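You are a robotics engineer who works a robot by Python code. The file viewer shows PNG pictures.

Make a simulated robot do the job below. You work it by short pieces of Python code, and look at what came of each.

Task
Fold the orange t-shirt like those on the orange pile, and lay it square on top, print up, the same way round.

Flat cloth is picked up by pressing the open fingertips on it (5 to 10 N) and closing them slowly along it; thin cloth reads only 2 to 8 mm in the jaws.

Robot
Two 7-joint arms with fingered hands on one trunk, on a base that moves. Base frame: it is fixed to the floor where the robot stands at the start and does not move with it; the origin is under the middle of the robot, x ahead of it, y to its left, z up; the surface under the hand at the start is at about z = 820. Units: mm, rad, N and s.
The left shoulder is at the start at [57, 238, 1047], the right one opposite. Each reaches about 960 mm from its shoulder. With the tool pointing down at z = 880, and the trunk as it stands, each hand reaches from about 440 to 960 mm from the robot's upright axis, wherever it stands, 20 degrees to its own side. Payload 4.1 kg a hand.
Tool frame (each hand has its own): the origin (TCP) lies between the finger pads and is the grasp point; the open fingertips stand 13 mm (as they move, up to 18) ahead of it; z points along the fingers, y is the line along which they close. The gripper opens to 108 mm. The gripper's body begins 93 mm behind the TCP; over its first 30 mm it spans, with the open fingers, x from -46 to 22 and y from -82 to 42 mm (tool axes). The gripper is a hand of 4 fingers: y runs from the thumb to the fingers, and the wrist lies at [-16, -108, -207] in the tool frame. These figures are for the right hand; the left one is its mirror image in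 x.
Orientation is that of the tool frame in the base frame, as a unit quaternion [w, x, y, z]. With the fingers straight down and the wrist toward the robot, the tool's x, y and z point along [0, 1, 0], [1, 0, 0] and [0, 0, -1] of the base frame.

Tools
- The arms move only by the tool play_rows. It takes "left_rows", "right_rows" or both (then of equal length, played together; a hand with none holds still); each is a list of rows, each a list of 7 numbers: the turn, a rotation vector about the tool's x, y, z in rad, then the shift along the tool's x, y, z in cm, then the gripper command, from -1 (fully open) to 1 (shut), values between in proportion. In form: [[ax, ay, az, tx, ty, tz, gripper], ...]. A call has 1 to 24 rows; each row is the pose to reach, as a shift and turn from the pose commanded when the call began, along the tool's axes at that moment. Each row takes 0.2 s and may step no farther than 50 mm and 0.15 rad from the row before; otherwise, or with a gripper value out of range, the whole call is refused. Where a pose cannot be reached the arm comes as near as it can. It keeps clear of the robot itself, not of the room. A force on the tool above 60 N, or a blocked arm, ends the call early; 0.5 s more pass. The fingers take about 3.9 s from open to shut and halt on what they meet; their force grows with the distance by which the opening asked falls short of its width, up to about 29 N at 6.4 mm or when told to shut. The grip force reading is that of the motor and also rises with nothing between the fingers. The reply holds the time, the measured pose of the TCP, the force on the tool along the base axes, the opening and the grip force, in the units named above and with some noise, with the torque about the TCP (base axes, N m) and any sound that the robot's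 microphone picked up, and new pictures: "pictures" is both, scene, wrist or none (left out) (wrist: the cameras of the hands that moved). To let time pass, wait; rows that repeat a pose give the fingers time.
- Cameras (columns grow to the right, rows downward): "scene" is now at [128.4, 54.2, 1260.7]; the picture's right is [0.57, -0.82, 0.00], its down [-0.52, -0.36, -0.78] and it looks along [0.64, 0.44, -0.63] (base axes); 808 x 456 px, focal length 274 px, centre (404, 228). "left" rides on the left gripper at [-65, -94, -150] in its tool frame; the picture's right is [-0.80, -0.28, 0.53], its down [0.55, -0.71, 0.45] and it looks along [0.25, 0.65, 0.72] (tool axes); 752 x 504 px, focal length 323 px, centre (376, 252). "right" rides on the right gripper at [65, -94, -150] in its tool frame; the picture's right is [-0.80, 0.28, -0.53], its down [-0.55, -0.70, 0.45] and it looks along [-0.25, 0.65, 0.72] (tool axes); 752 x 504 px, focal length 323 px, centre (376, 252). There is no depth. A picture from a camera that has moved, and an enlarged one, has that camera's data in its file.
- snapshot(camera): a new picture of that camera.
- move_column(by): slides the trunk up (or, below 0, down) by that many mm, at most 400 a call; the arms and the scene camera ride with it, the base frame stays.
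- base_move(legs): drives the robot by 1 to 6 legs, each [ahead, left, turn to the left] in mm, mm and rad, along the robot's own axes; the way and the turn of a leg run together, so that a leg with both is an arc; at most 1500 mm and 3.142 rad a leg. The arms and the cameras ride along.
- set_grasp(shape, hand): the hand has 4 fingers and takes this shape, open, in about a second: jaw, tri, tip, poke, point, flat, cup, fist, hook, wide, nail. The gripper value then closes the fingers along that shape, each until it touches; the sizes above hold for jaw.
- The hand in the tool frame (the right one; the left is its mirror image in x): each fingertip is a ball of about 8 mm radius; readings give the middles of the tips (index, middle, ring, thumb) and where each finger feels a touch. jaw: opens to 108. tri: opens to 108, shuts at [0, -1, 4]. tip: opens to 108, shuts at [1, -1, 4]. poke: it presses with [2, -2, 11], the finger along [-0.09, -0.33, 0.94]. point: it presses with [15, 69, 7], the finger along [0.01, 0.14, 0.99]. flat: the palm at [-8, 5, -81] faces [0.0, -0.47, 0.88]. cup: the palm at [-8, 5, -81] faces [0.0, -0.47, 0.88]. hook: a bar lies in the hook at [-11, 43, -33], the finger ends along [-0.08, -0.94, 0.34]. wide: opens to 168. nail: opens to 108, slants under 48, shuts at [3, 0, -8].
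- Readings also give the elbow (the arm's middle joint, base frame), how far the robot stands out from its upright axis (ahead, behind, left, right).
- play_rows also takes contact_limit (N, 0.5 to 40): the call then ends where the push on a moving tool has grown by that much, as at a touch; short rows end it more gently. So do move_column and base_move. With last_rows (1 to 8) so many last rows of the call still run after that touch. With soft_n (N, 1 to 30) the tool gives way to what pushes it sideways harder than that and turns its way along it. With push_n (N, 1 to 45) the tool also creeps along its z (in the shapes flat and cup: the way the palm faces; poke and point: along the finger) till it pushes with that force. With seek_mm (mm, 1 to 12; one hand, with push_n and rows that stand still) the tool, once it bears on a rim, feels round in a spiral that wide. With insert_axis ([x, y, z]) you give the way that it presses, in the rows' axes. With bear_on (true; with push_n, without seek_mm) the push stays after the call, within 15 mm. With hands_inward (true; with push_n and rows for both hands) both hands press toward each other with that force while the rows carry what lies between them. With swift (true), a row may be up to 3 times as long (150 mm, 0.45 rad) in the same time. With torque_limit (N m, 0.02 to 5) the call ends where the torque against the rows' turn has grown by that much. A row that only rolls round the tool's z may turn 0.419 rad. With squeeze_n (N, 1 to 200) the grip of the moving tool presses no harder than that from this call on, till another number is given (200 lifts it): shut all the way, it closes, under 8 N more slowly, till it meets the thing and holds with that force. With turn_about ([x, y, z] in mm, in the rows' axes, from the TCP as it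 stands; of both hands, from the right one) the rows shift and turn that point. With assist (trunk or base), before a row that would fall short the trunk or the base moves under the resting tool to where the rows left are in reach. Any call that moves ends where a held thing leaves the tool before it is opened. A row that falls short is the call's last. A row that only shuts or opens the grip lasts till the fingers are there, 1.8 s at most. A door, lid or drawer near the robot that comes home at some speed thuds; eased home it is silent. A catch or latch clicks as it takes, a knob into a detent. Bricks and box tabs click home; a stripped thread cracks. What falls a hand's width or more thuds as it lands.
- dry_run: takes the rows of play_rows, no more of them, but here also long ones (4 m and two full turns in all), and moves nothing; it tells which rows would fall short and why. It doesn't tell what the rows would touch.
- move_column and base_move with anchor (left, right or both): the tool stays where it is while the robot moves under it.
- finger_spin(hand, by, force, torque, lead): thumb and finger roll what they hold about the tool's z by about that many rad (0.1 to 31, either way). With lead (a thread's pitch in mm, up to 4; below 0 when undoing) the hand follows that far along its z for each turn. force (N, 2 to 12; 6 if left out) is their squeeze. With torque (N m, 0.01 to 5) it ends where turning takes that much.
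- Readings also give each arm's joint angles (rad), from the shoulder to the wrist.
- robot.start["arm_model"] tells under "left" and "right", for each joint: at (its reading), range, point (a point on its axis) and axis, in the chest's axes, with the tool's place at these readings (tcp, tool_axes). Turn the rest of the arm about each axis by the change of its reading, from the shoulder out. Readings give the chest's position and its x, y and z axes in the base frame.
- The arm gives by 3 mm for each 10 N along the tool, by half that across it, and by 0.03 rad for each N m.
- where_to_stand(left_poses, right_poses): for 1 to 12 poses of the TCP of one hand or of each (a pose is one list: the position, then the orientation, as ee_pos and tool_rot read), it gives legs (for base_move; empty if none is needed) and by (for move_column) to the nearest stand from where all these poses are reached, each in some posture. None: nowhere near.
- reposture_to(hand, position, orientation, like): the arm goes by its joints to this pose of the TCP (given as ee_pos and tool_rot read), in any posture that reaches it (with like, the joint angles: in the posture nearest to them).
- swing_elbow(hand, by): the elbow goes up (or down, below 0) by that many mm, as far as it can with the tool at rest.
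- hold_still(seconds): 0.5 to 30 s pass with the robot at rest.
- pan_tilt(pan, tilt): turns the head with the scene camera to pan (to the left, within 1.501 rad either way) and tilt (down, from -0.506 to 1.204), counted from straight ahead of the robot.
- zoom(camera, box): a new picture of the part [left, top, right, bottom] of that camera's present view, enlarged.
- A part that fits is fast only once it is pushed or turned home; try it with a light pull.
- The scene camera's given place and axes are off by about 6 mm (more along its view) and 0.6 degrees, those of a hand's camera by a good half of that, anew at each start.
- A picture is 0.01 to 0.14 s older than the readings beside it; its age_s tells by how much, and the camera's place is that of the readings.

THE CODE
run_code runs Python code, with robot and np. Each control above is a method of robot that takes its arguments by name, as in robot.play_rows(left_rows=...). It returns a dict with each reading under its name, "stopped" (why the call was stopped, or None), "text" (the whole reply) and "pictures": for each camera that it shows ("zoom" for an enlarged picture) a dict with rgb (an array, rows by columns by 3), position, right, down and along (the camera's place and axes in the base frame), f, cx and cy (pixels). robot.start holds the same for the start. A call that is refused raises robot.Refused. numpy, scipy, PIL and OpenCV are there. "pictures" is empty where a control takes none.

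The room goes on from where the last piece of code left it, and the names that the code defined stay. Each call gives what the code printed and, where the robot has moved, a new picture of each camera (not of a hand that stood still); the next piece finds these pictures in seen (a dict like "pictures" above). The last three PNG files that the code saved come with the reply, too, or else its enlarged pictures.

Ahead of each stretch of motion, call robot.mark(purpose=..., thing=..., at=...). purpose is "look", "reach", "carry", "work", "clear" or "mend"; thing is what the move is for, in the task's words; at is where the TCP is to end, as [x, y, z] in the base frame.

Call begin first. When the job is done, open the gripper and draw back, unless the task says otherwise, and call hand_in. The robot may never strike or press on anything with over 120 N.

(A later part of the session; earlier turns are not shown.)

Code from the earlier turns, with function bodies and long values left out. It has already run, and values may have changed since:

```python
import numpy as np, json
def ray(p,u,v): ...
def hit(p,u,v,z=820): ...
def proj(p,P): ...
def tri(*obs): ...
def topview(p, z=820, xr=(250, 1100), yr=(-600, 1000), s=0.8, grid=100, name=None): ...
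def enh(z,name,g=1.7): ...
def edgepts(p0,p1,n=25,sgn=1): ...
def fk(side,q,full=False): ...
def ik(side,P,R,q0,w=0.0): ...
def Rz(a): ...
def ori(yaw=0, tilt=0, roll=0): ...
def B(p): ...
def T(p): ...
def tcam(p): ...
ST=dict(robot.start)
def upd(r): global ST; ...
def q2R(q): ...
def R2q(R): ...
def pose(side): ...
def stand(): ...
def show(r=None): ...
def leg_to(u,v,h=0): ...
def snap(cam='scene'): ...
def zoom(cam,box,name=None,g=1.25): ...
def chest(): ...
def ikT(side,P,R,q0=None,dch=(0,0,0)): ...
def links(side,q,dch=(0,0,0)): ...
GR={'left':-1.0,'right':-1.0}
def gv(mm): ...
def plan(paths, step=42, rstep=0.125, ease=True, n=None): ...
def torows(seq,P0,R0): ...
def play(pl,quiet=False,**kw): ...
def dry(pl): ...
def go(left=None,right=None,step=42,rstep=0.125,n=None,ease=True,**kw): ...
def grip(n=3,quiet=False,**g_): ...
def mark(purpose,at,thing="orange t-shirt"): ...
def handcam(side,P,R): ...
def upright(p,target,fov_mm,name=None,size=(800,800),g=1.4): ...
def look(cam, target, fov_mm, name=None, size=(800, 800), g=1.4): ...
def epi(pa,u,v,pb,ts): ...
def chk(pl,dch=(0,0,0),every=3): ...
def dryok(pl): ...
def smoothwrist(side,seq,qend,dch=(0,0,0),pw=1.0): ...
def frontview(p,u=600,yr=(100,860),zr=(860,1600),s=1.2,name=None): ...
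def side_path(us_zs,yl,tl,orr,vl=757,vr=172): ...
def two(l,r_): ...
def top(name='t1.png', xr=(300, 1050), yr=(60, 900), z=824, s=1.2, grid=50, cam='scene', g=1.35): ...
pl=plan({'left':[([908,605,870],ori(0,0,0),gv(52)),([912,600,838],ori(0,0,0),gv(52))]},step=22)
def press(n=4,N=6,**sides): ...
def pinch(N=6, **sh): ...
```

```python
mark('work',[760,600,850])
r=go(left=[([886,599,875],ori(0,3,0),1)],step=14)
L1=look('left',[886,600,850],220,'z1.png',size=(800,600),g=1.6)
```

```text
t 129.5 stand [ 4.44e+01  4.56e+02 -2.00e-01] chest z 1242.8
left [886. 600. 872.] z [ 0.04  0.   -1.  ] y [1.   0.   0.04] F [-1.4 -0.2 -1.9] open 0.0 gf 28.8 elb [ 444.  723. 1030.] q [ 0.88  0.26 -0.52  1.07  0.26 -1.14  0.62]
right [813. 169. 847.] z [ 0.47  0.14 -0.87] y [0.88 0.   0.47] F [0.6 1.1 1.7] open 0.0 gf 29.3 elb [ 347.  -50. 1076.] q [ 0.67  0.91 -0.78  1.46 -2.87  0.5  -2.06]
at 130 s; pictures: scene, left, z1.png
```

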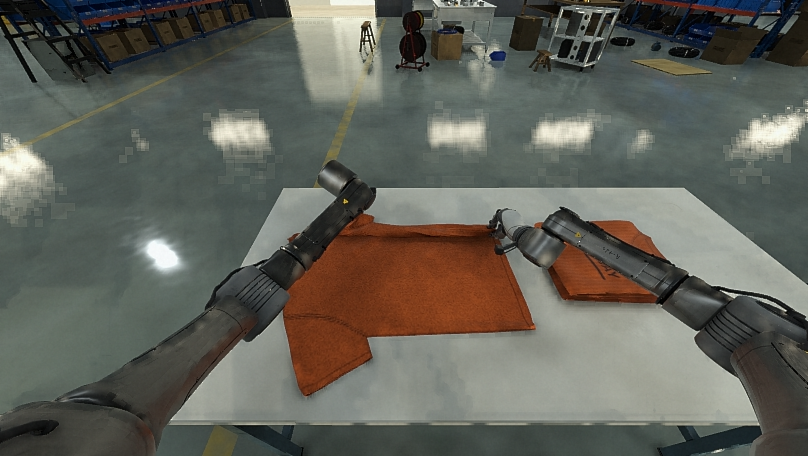

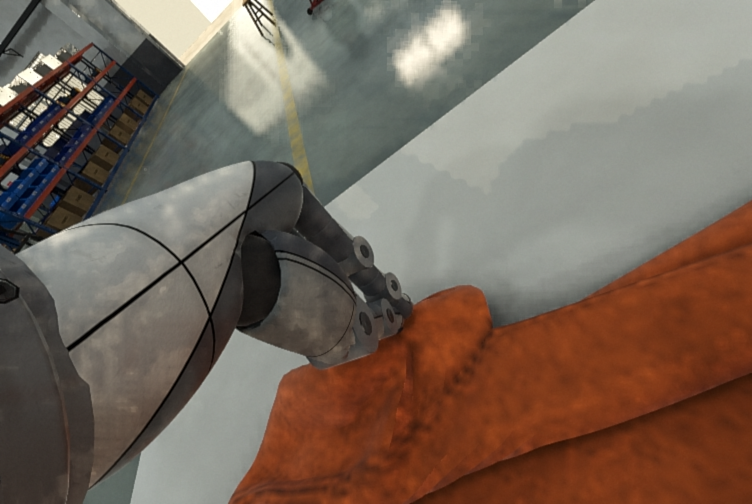

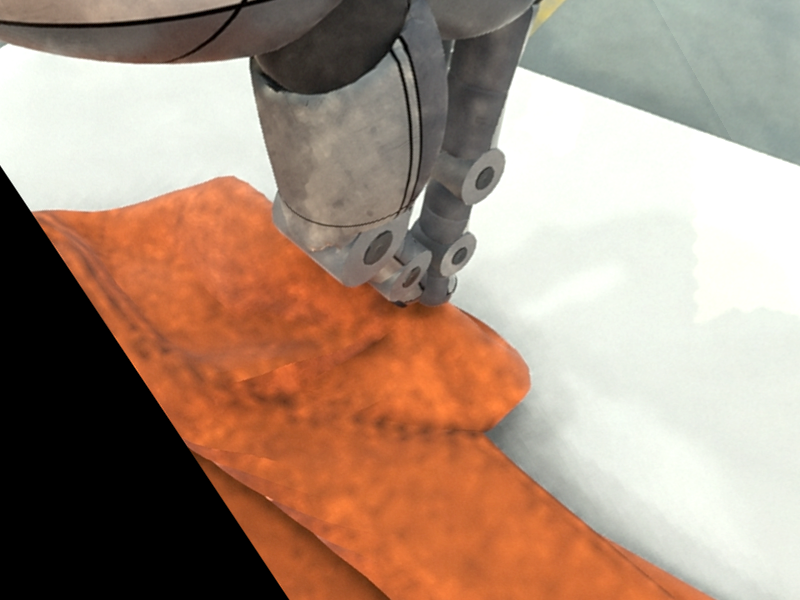

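```python
pl=plan({'left':[([872,600,925],ori(-5,8,0),1),([825,600,922],ori(-12,14,0),1),([778,600,885],ori(-20,18,0),1),([756,600,850],ori(-25,20,0),1)]},step=20)
print(dryok(pl))
mark('work',[756,600,850])
r=play(pl)
tv=top(xr=(600,1000),yr=(100,880),s=1.3)
```

```text
('OK', 12)
t 133.2 stand [ 4.44e+01  4.56e+02 -2.00e-01] chest z 1243.2
left [757. 599. 849.] z [ 0.31 -0.15 -0.94] y [ 0.85 -0.4   0.35] F [0.2 0.2 0.4] open 0.0 gf 29.3 elb [305. 836. 938.] q [ 0.42  0.47 -0.55  1.73  0.33 -0.84  0.35]
right [813. 169. 847.] z [ 0.47  0.14 -0.87] y [0.88 0.   0.47] F [0.7 1.  0.1] open 0.0 gf 29.0 elb [ 348.  -49. 1076.] q [ 0.67  0.91 -0.79  1.45 -2.87  0.5  -2.06]
at 133 s; pictures: scene, left, t1.png
```

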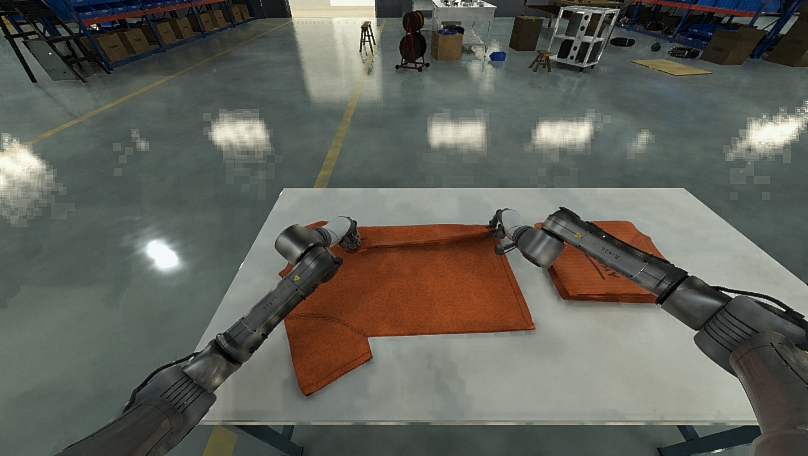

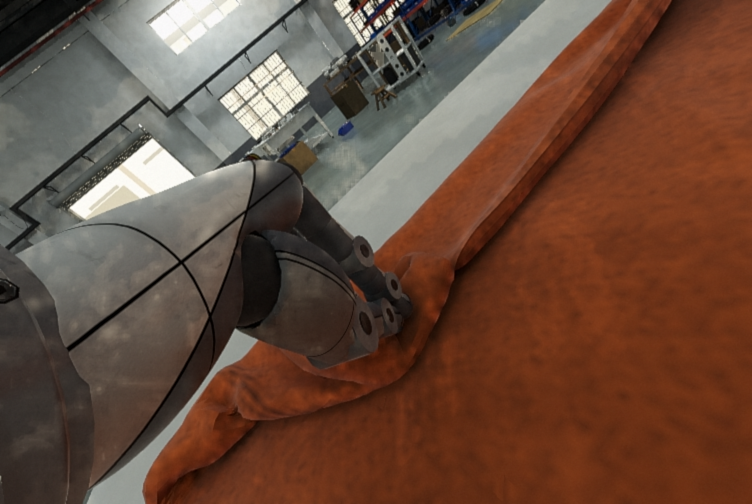

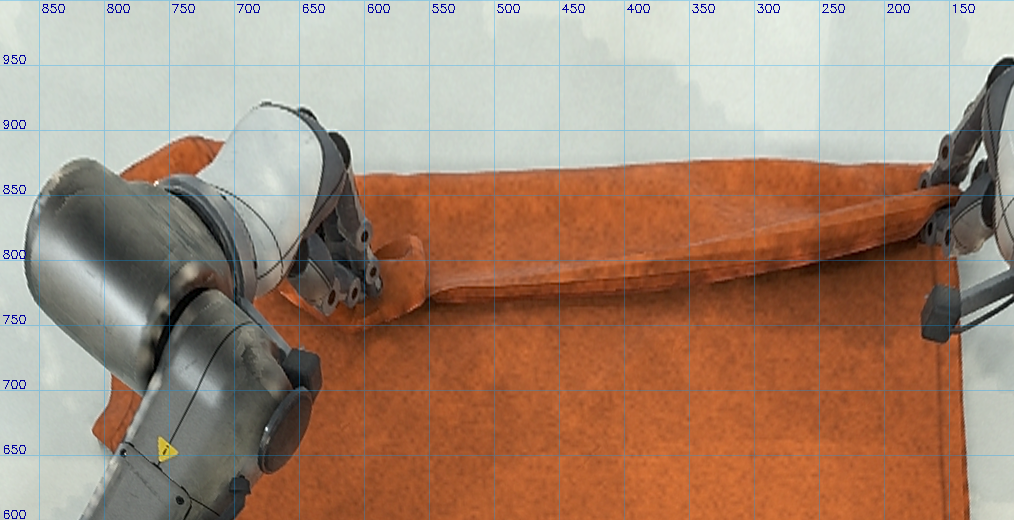

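```python
mark('clear',[790,670,930])
r=grip(left=gv(25),n=1,quiet=True)
pl=plan({'left':[([748,604,885],ori(-25,18,0),gv(32)),([775,690,935],ori(-25,12,0),gv(45))]},step=30)
print(dryok(pl))
r=play(pl)
L1=look('left',[815,680,830],260,'z1.png',size=(1000,800),g=1.6)
l1=snap('left');topview(l1,z=832,xr=(650,950),yr=(500,880),s=2.5,grid=50,name='t2.png');
```

```text
('OK', 7)
t 137.2 stand [ 4.44e+01  4.56e+02 -2.00e-01] chest z 1243.2
left [775. 691. 935.] z [ 0.19 -0.09 -0.98] y [ 0.89 -0.42  0.21] F [ 0.5 -0.8 -1.5] open 44.0 gf 0.1 elb [ 345.  902. 1012.] q [ 0.57  0.69 -0.46  1.78  0.69 -1.08  0.28]
right [813. 169. 847.] z [ 0.47  0.14 -0.87] y [0.88 0.   0.47] F [ 0.6  0.8 -0.5] open 0.0 gf 29.1 elb [ 348.  -49. 1076.] q [ 0.67  0.91 -0.78  1.46 -2.87  0.5  -2.06]
at 137 s; pictures: scene, left, z1.png, t2.png
```

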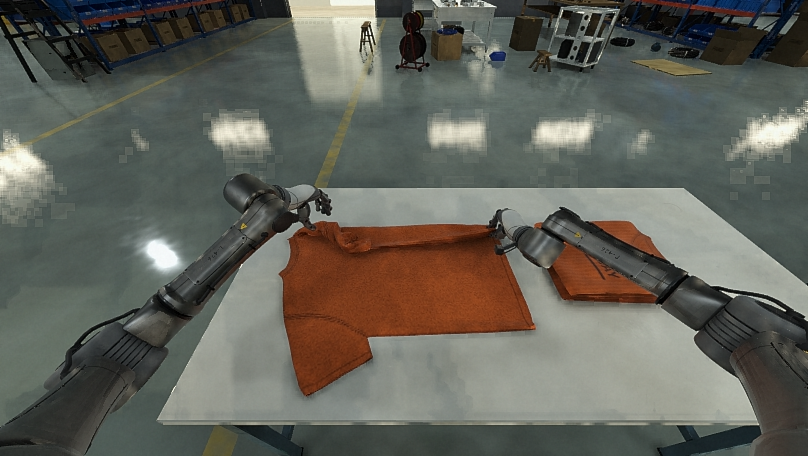

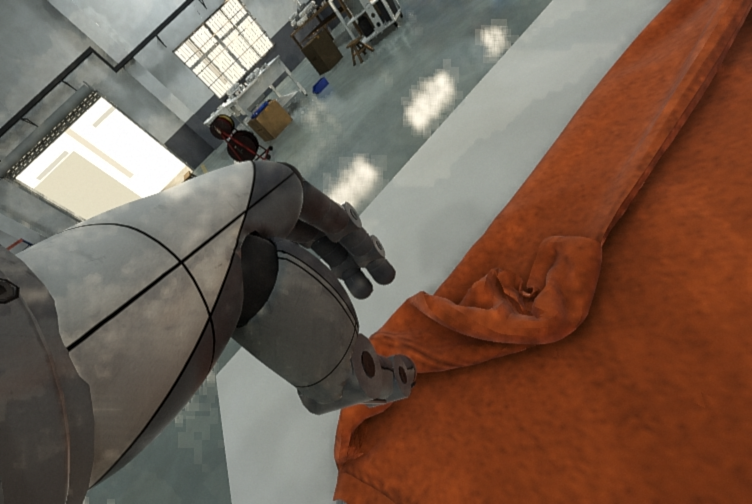

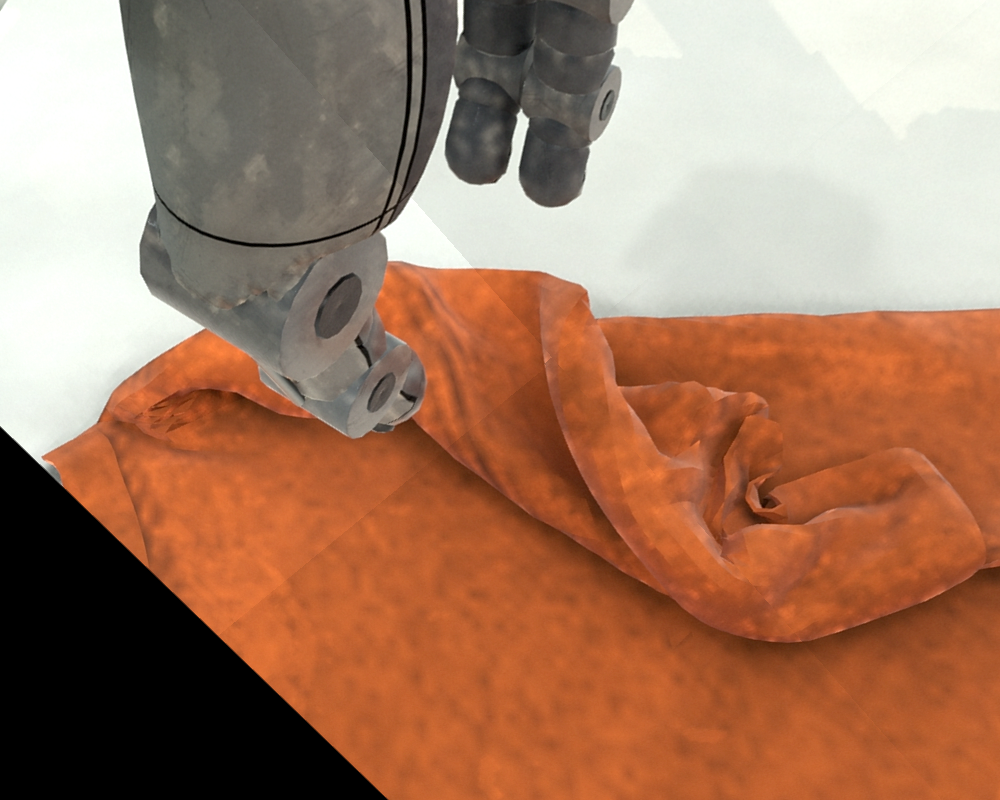

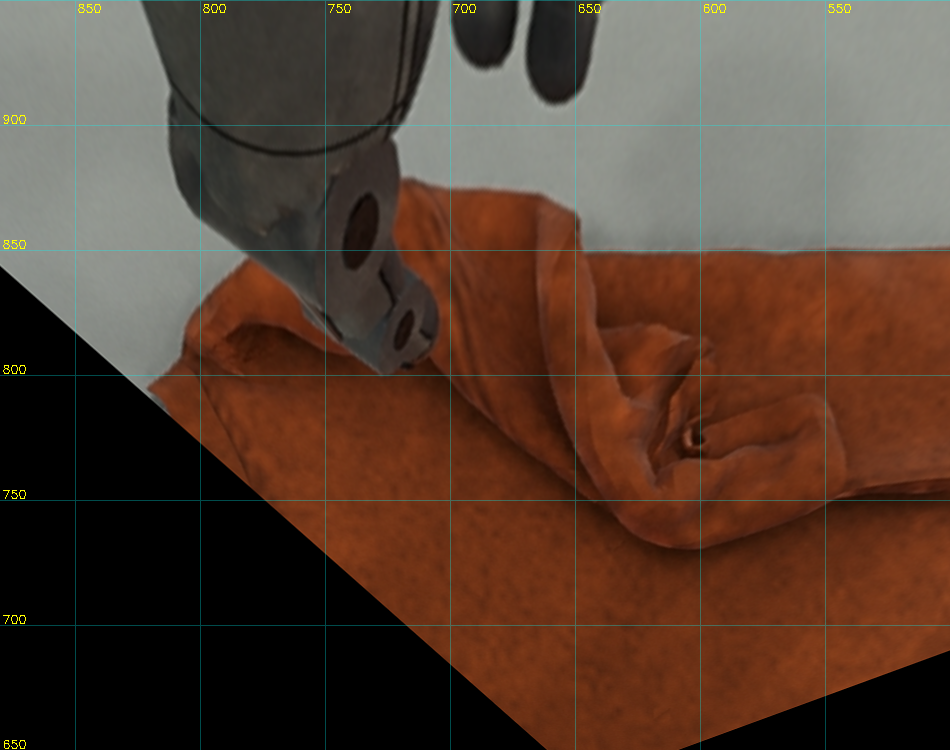

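```python
L2=look('left',[800,615,835],130,'z1.png',size=(1000,800),g=1.6)
S2=look('scene',[810,640,835],150,'z2.png',size=(1200,700),g=1.5)
```

```text
at 137 s; pictures: z1.png, z2.png
```

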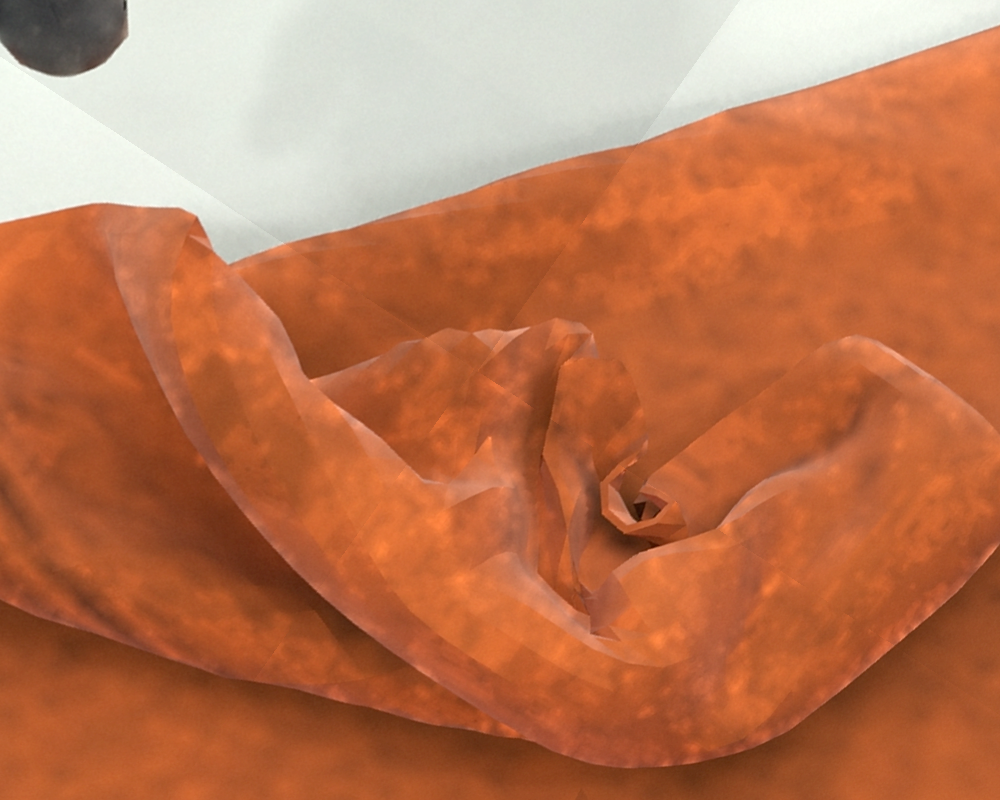

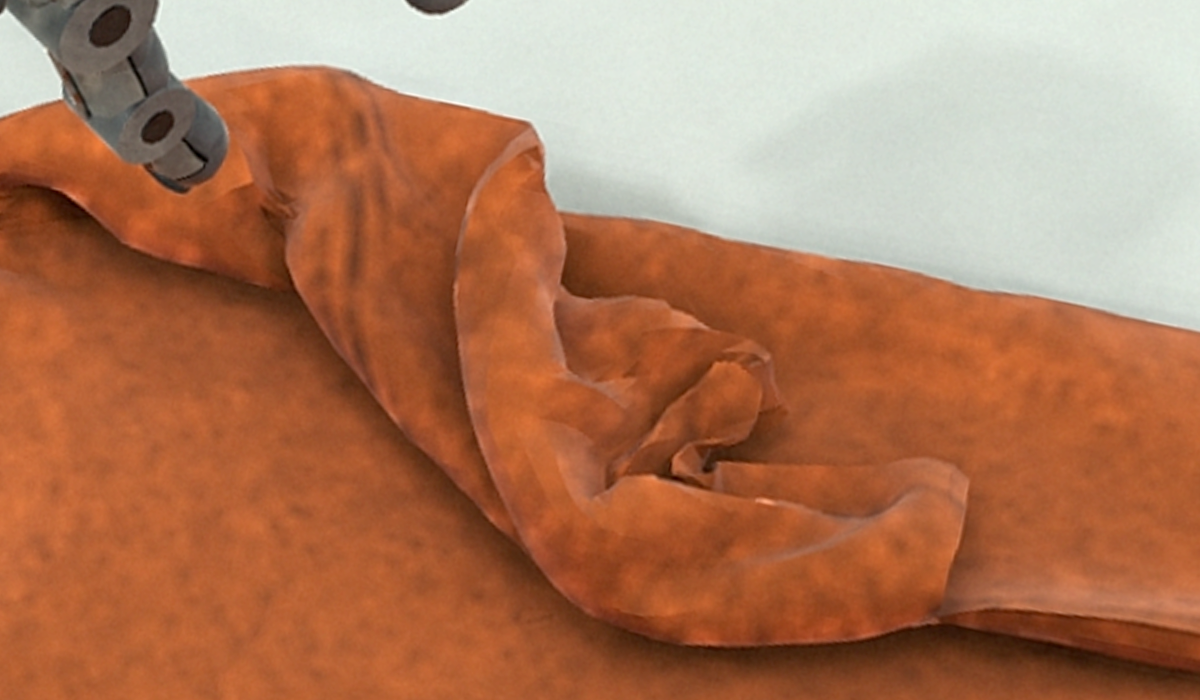

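```python
for nm,a_,b_ in [('tip',(570,340),(735,357)),('curl',(640,512),(700,465)),('underarm corner',(860,340),(935,462)),('top fold',(192,218),(533,130)),('junction',(310,380),(560,288)),('valley',(592,630),(600,495))]:
    print(nm,tri((L2,*a_),(S2,*b_)))
s1=snap();l1=snap('left')
print('armpit',tri((L1,985,568),(S2,940,618)))
print('collar tip',tri((L1,42,460),(tv['cam'],*proj(tv['cam'],[808,826,824]))), hit(L1,42,460,824))
P,R=pose('left');th=P+R@np.array(ST['left_fingertips'][3]);print('thumb',th,proj(S2,th),proj(L1,th),[proj(L1,P+R@np.array(f)).round() for f in ST['left_fingertips'][:2]],[proj(S2,P+R@np.array(f)).round() for f in ST['left_fingertips'][:3]])
```

```text
tip (array([792.9, 606.4, 856.2]), array([1.4, 1.4]))
curl (array([765.3, 607. , 849.7]), array([2.7, 2.7]))
underarm corner (array([781.5, 561.2, 848.9]), array([2., 2.]))
top fold (array([812.2, 656.4, 887.1]), array([3.4, 3.4]))
junction (array([797.9, 646. , 860.2]), array([1.7, 1.7]))
valley (array([747.3, 622.9, 854.3]), array([2.6, 2.6]))
armpit (array([745.9, 550.9, 843.7]), array([1., 1.]))
collar tip (array([777.2, 807.2, 855.3]), array([0.2, 0.2])) [798.59395329 825.61412701 824.        ]
thumb [750.11615286 705.65049845 926.14564943] [183.78054282 144.8794557 ] [376.52266877 364.01756788] [array([547., 161.]), array([474., 140.])] [array([436., -17.]), array([372., -55.]), array([ 302., -107.])]
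at 137 s; pictures: none, as the robot has not moved
```

```python
o=ori(-10,0,0)
pl=plan({'left':[([803,622,880],o,gv(40)),([806,612,843],o,gv(40))]},step=24)
print(dryok(pl))
mark('reach',[802,612,843])
r=play(pl)
L2=look('left',[800,615,835],150,'z1.png',size=(900,700),g=1.6)
```

```text
('OK', 7)
t 139.1 stand [ 4.44e+01  4.56e+02 -2.00e-01] chest z 1243.2
left [806. 611. 843.] z [-0. -0. -1.] y [ 0.98 -0.17  0.  ] F [ 1.8 -0.7  1.6] open 39.6 gf 0.1 elb [397. 795. 993.] q [ 0.7   0.41 -0.61  1.43  0.41 -1.2   0.56]
right [813. 169. 847.] z [ 0.47  0.14 -0.87] y [0.88 0.   0.47] F [-0.2  0.8 -1. ] open 0.0 gf 29.1 elb [ 347.  -50. 1076.] q [ 0.67  0.91 -0.78  1.46 -2.87  0.5  -2.06]
at 140 s; pictures: scene, left, z1.png
```

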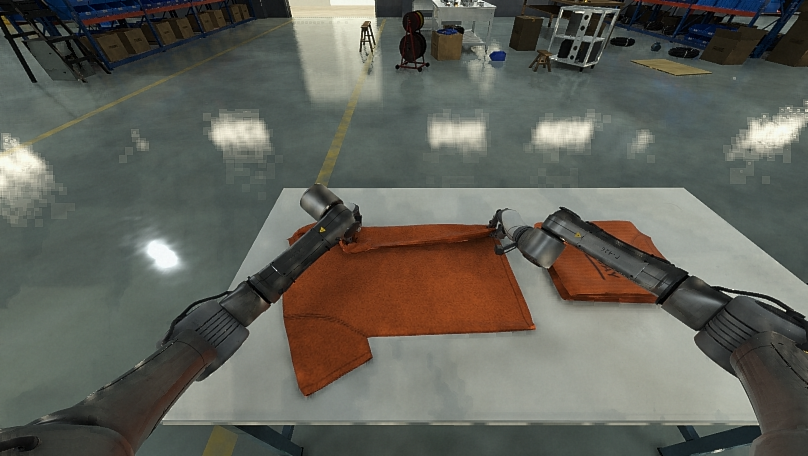

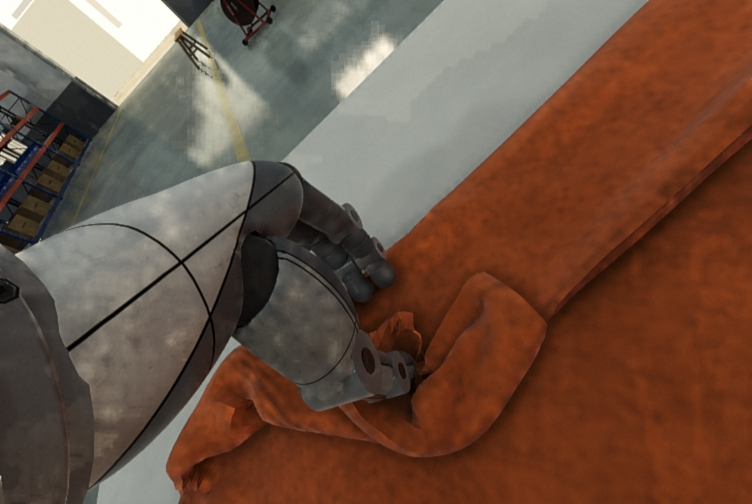

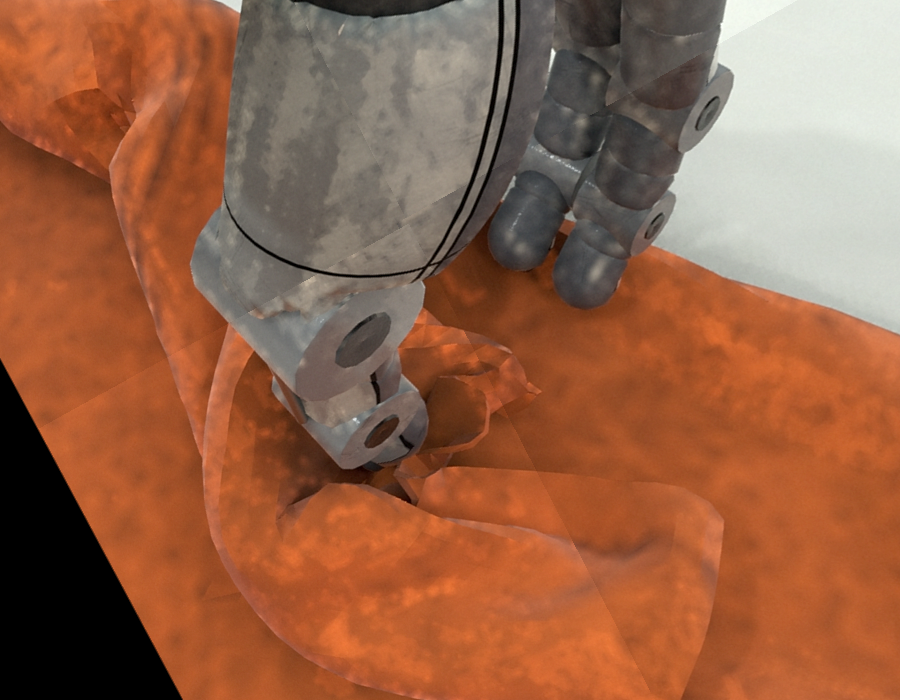

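```python
def softpinch(**sh):
    n=max(int(np.ceil((1-GR[s])*54/5.3)) for s in sh);pl={}
    for s,d in sh.items():
        P,R=pose(s);pl[s]=[(P+R[:,1]*d*min(1,(i+1)/n),R,GR[s]+(1-GR[s])*min(1,(i+1)/n)) for i in range(n+3)]
    return play(pl)
r=softpinch(left=-10)
mark('work',[665,648,848])
r=go(left=[([785,622,905],ori(-12,8,0),1)],step=18)
L2=look('left',[790,625,860],260,'z1.png',size=(900,700),g=1.6)
```

```text
t 142.2 stand [ 4.44e+01  4.56e+02 -2.00e-01] chest z 1243.2
left [797. 613. 843.] z [-0. -0. -1.] y [ 0.98 -0.17  0.  ] F [ 0.8  1.3 -0.2] open 5.8 gf 29.3 elb [390. 799. 988.] q [ 0.68  0.42 -0.61  1.47  0.4  -1.21  0.57]
right [813. 169. 847.] z [ 0.47  0.14 -0.87] y [0.88 0.   0.47] F [-0.2  0.8 -1.1] open 0.0 gf 29.0 elb [ 347.  -50. 1076.] q [ 0.67  0.91 -0.78  1.46 -2.87  0.5  -2.06]
t 144.0 stand [ 4.44e+01  4.56e+02 -2.00e-01] chest z 1243.2
left [785. 622. 904.] z [ 0.14 -0.03 -0.99] y [ 0.97 -0.2   0.14] F [-0.8  1.1 -0.5] open 4.6 gf 29.2 elb [373. 828. 985.] q [ 0.63  0.49 -0.56  1.69  0.36 -1.23  0.58]
right [813. 169. 847.] z [ 0.47  0.14 -0.87] y [0.88 0.   0.47] F [-0.1  0.8 -1. ] open 0.0 gf 29.1 elb [ 348.  -49. 1076.] q [ 0.67  0.91 -0.78  1.46 -2.87  0.5  -2.06]
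at 144 s; pictures: scene, left, z1.png
```

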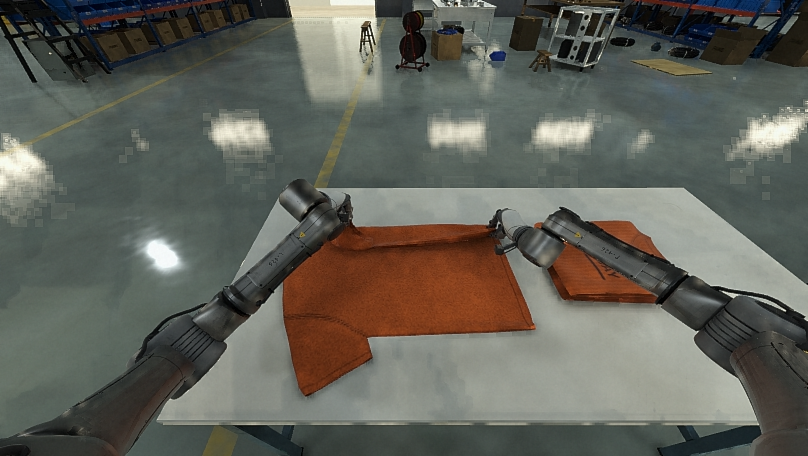

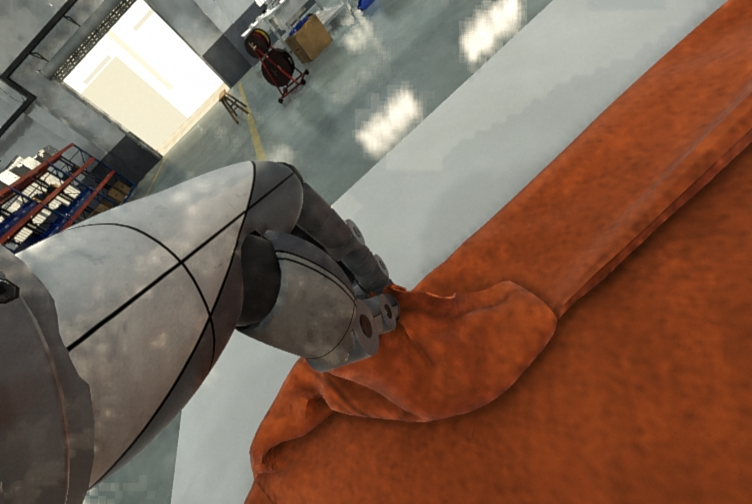

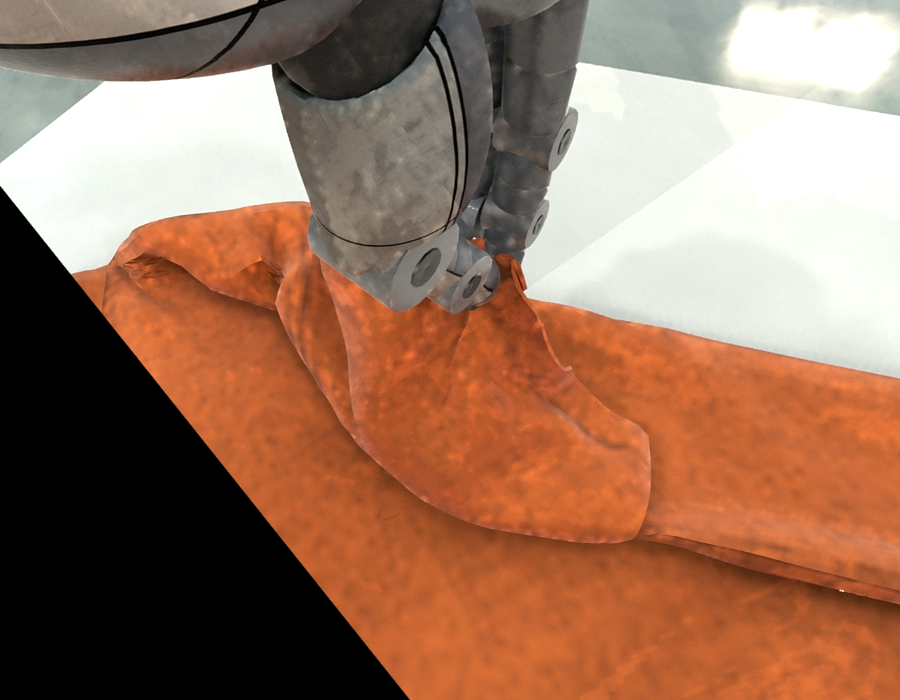

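```python
pl=plan({'left':[([745,622,925],ori(-20,14,0),1),([700,620,895],ori(-28,20,0),1),([675,618,852],ori(-35,24,0),1)]},step=20)
print(dryok(pl))
mark('work',[675,618,850])
r=play(pl)
tv=top(xr=(550,950),yr=(450,880),s=2.2)
```

```text
('OK', 9)
t 146.5 stand [ 4.44e+01  4.56e+02 -2.00e-01] chest z 1242.5
left [674. 618. 853.] z [ 0.33 -0.23 -0.91] y [ 0.75 -0.53  0.41] F [0.1 1.4 2.9] open 2.7 gf 29.2 elb [240. 910. 951.] q [ 0.26  0.67 -0.59  1.97  0.46 -0.7   0.27]
right [813. 169. 847.] z [ 0.47  0.14 -0.87] y [0.88 0.   0.47] F [ 0.2  0.8 -1.4] open 0.0 gf 29.0 elb [ 348.  -49. 1075.] q [ 0.67  0.91 -0.79  1.45 -2.86  0.5  -2.06]
at 147 s; pictures: scene, left, t1.png
```

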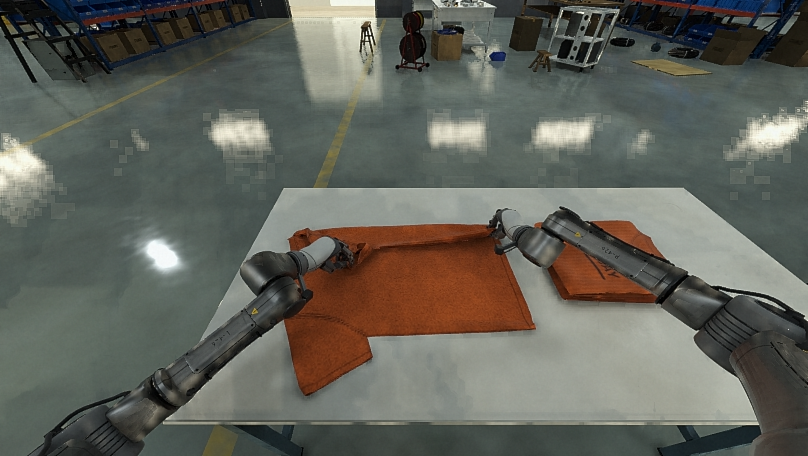

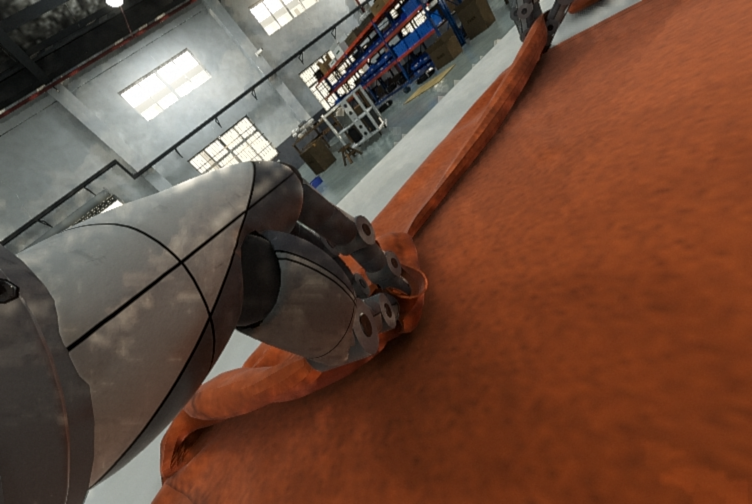

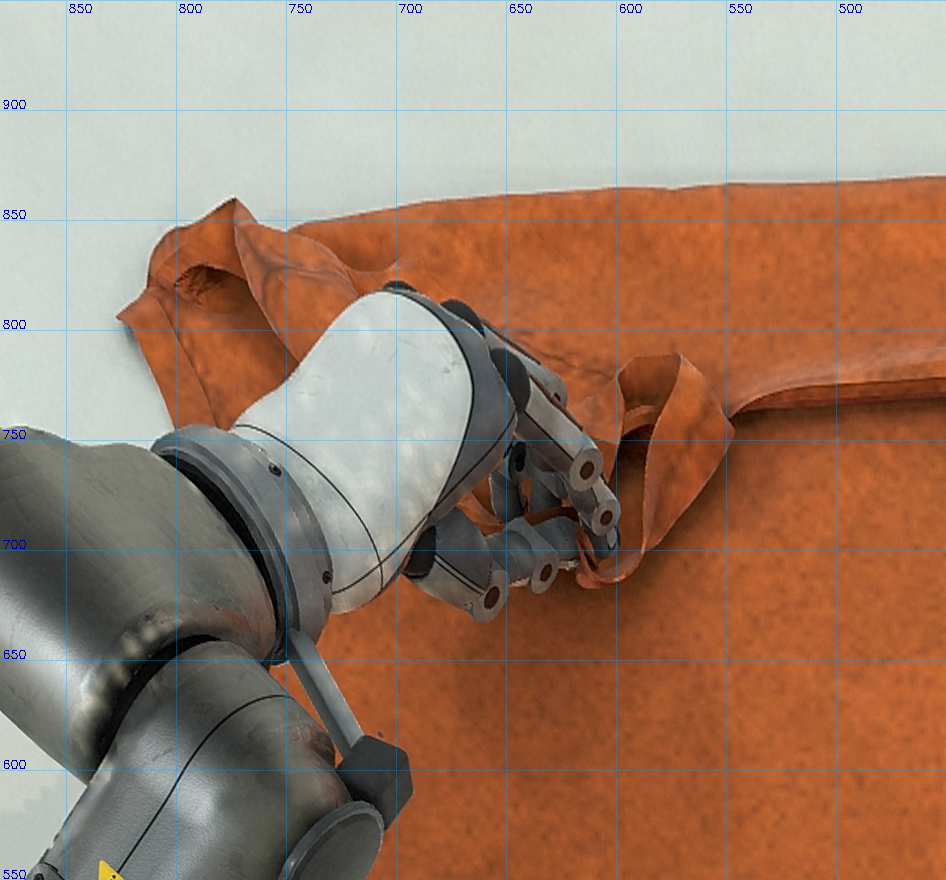

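```python
mark('clear',[620,760,980])
r=play({'left':[(pose('left')[0]+[4,0,0],pose('left')[1],gv(28))]*1,'right':[(pose('right')[0]+[-3,0,0],pose('right')[1],gv(26))]},quiet=True)
r=grip(left=gv(28),right=gv(26),n=1,quiet=True)
pl=plan({'left':[([660,630,885],ori(-35,24,0),gv(34)),([640,790,960],ori(-35,20,0),gv(45))],
         'right':[([788,160,872],ori(0,28,8),gv(32)),([690,110,960],ori(0,15,8),gv(45))]},step=32)
print(dryok(pl))
r=play(pl)
tv=top()
```

```text
('OK', 9)
t 151.2 stand [ 4.44e+01  4.56e+02 -2.00e-01] chest z 1243.2
left [639. 790. 960.] z [ 0.28 -0.2  -0.94] y [ 0.77 -0.54  0.34] F [ 1.1 -1.9 -0.1] open 44.9 gf 0.1 elb [ 192. 1046. 1114.] q [ 0.18  1.23 -0.38  2.14  1.04 -0.6   0.18]
right [690. 111. 960.] z [ 0.26  0.14 -0.95] y [ 0.96 -0.01  0.26] F [ 1.   2.1 -1.7] open 44.0 gf 0.1 elb [ 273. -137. 1197.] q [ 0.65  1.35 -0.75  1.85 -2.31  0.7  -2.21]
at 151 s; pictures: scene, right, left, t1.png
```

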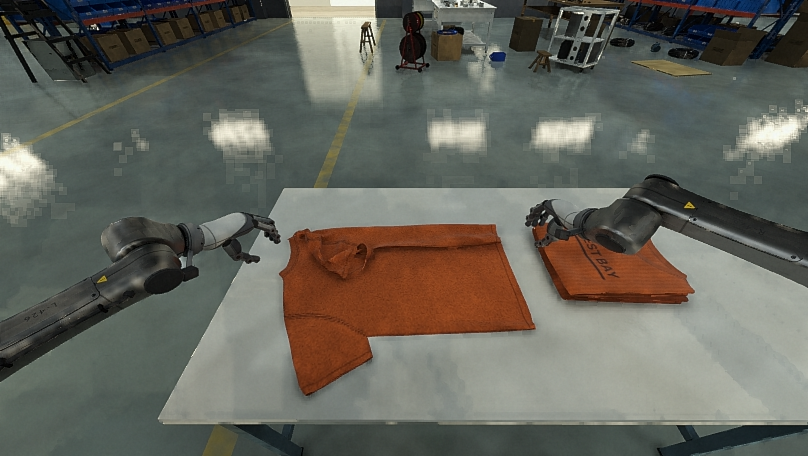

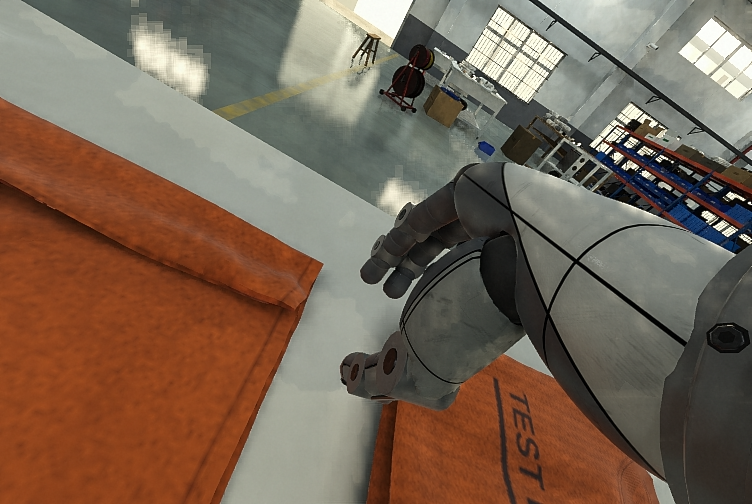

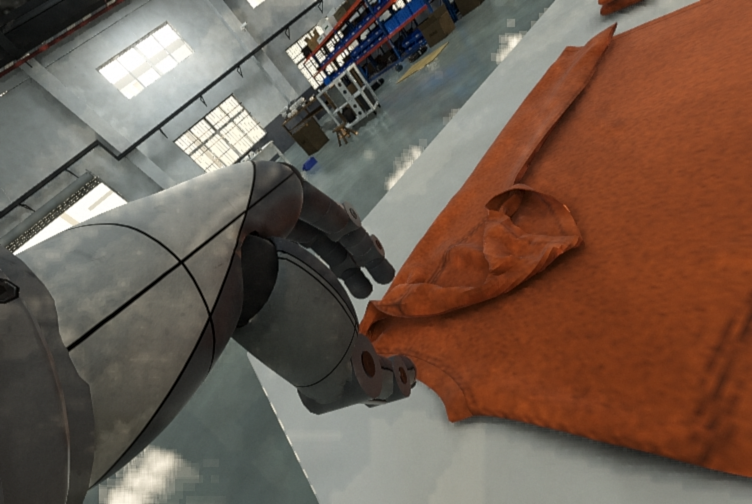

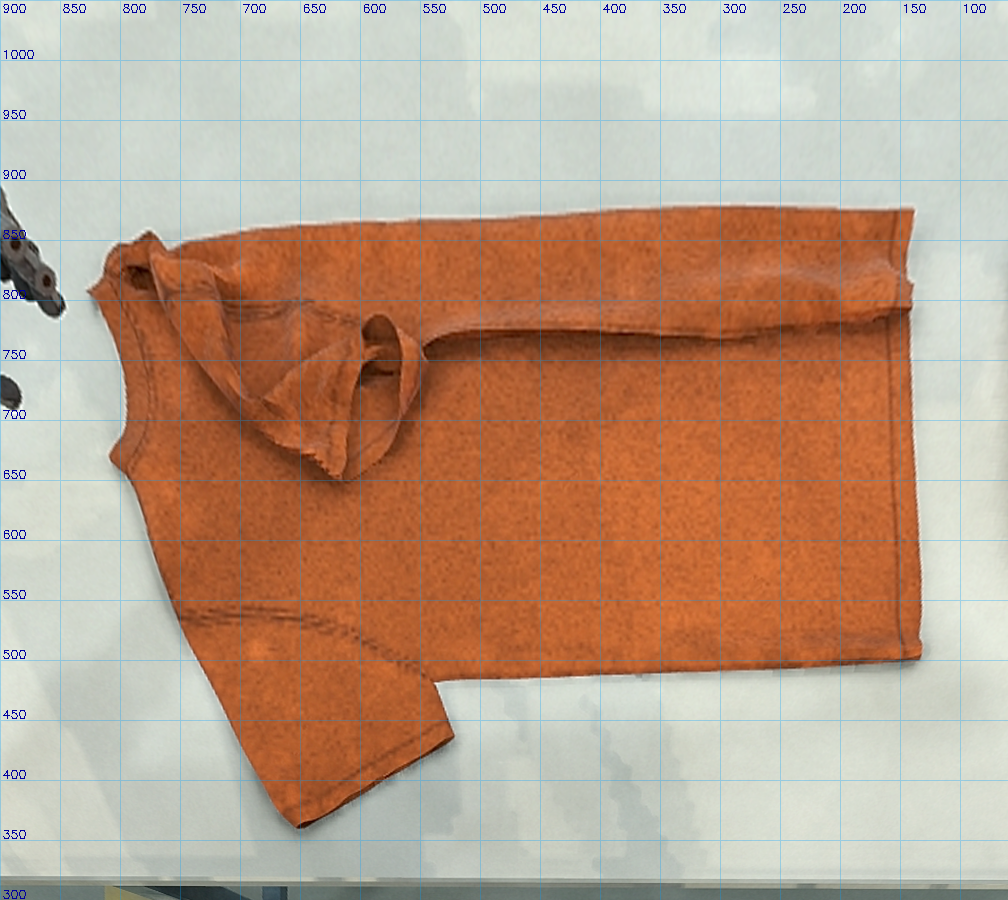

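```python
L2=look('left',[770,660,835],260,'z1.png',size=(1000,800),g=1.6)
S2=look('scene',[770,680,835],220,'z2.png',size=(1200,800),g=1.5)
R2=look('right',[800,200,830],220,'z3.png',size=(1000,700),g=1.5)
```

```text
at 151 s; pictures: z1.png, z2.png, z3.png
```

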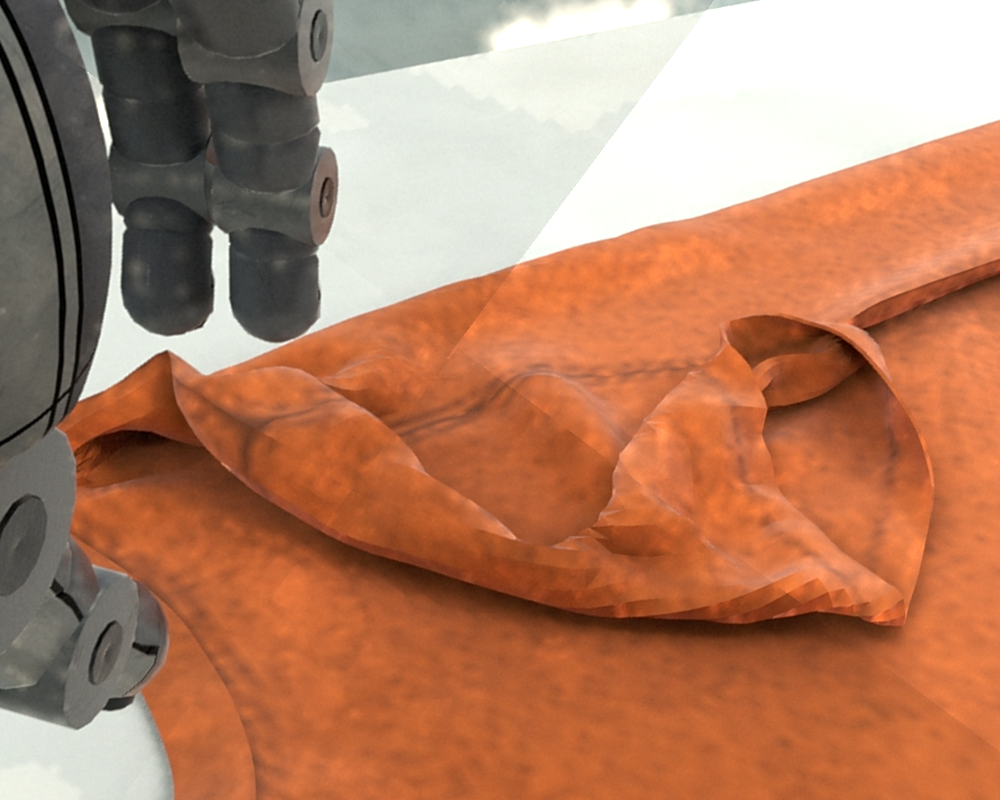

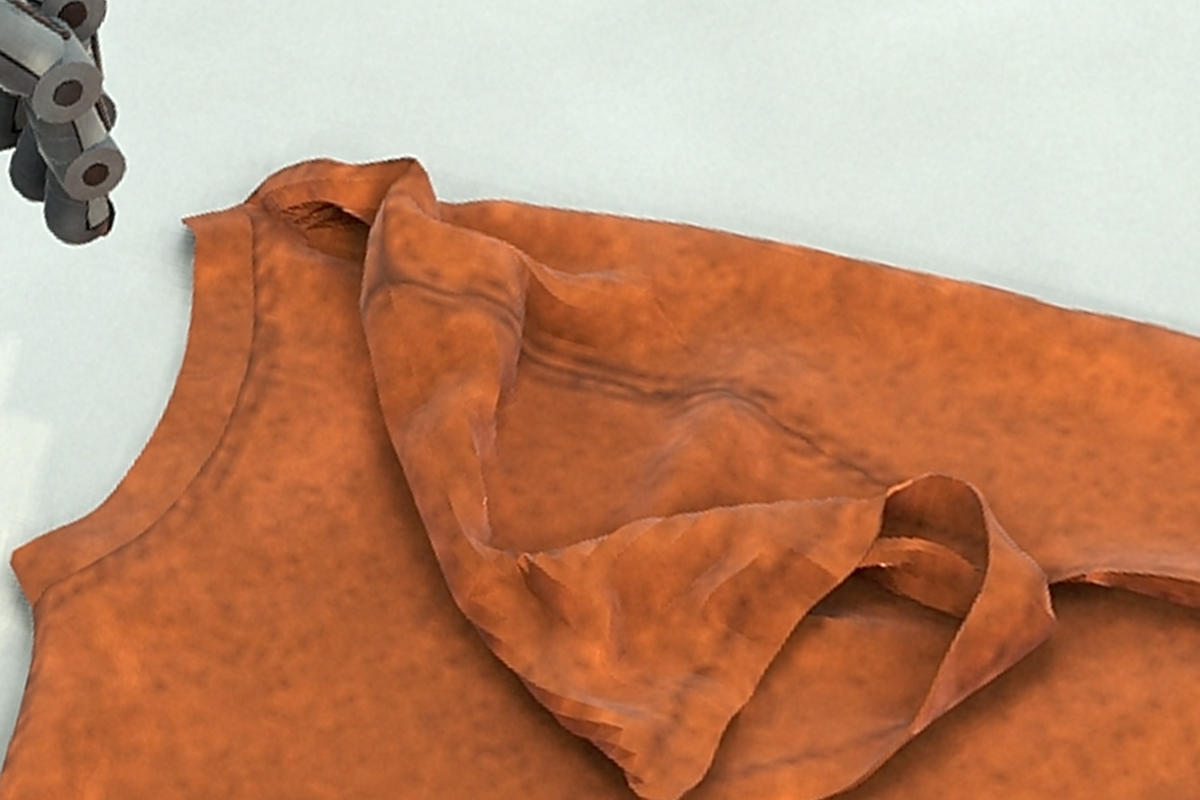

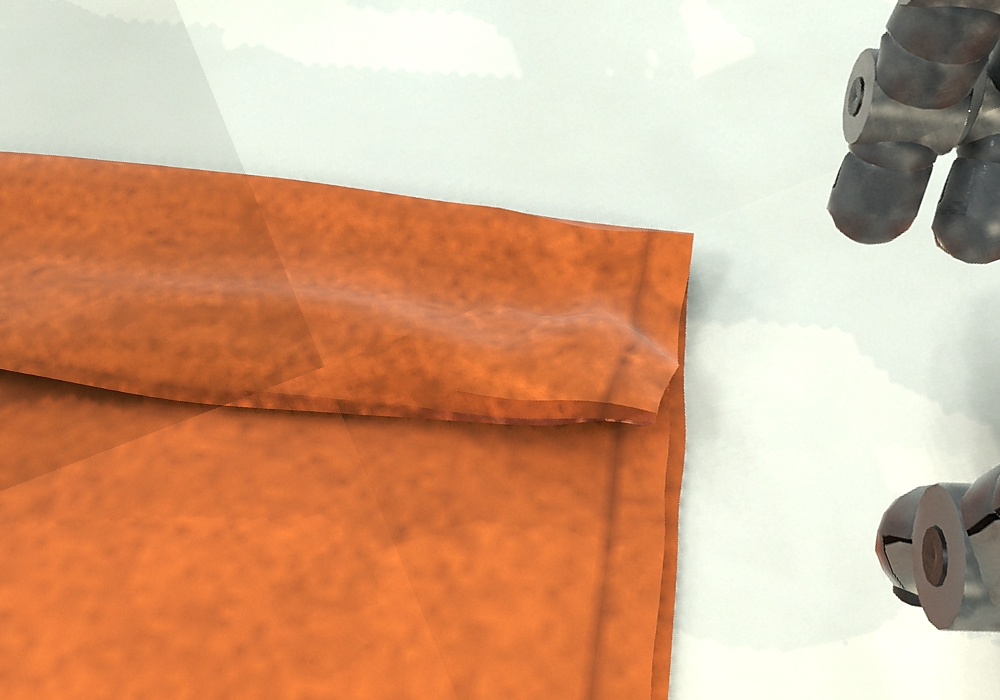

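```python
for nm,a_,b_ in [('peak',(168,355),(412,162)),('shoulder pt',(250,435),(385,283)),('loop top',(775,318),(935,477)),('loop corner',(860,330),(1045,575)),('hem/underarm',(724,330),(886,492)),('tip',(903,622),(670,800)),('armpit',(858,325),(1055,583)),('bump',(545,378),(720,395))]:
    print(nm,tri((L2,*a_),(S2,*b_)))
print('near collar tip',tri((snap('left'),449,421),(S2,12,553)))
```

```text
peak (array([814. , 754.3, 859.7]), array([2.3, 2.3]))
shoulder pt (array([770.4, 743.9, 854. ]), array([2.2, 2.2]))
loop top (array([741.1, 578. , 863.1]), array([5.5, 5.5]))
loop corner (array([733. , 545.3, 850.6]), array([3.4, 3.4]))
hem/underarm (array([745.5, 591.2, 855.1]), array([0.7, 0.7]))
tip (array([639.5, 613.1, 835.5]), array([5.7, 5.7]))
armpit (array([735.2, 542.8, 848.8]), array([1.7, 1.7]))
bump (array([770. , 645.6, 843.4]), array([4.2, 4.2]))
near collar tip (array([664.8, 807.5, 825.7]), array([2.4, 2.4]))
at 151 s; pictures: none, as the robot has not moved
```

```python
o=ori(-10,0,0)
pl=plan({'left':[([790,760,915],ori(-15,5,0),gv(30)),([815,752,885],o,gv(28)),([816,751,853],o,gv(28))]},step=32)
print(dryok(pl))
mark('mend',[816,751,853])
r=play(pl)
L2=look('left',[816,755,850],150,'z1.png',size=(900,700),g=1.6)
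```

```text
('OK', 9)
t 154.1 stand [ 4.44e+01  4.56e+02 -2.00e-01] chest z 1243.2
left [817. 751. 854.] z [ 0.01 -0.   -1.  ] y [ 0.99 -0.17  0.01] F [-1.   0.6  0.5] open 30.4 gf 0.1 elb [ 384.  895. 1046.] q [ 0.72  0.72 -0.69  1.42  0.7  -1.02  0.49]
right [690. 110. 960.] z [ 0.26  0.14 -0.95] y [ 0.96 -0.01  0.26] F [0.3 2.9 0. ] open 44.2 gf 0.1 elb [ 272. -138. 1197.] q [ 0.65  1.35 -0.74  1.85 -2.31  0.7  -2.21]
at 154 s; pictures: scene, left, z1.png
```

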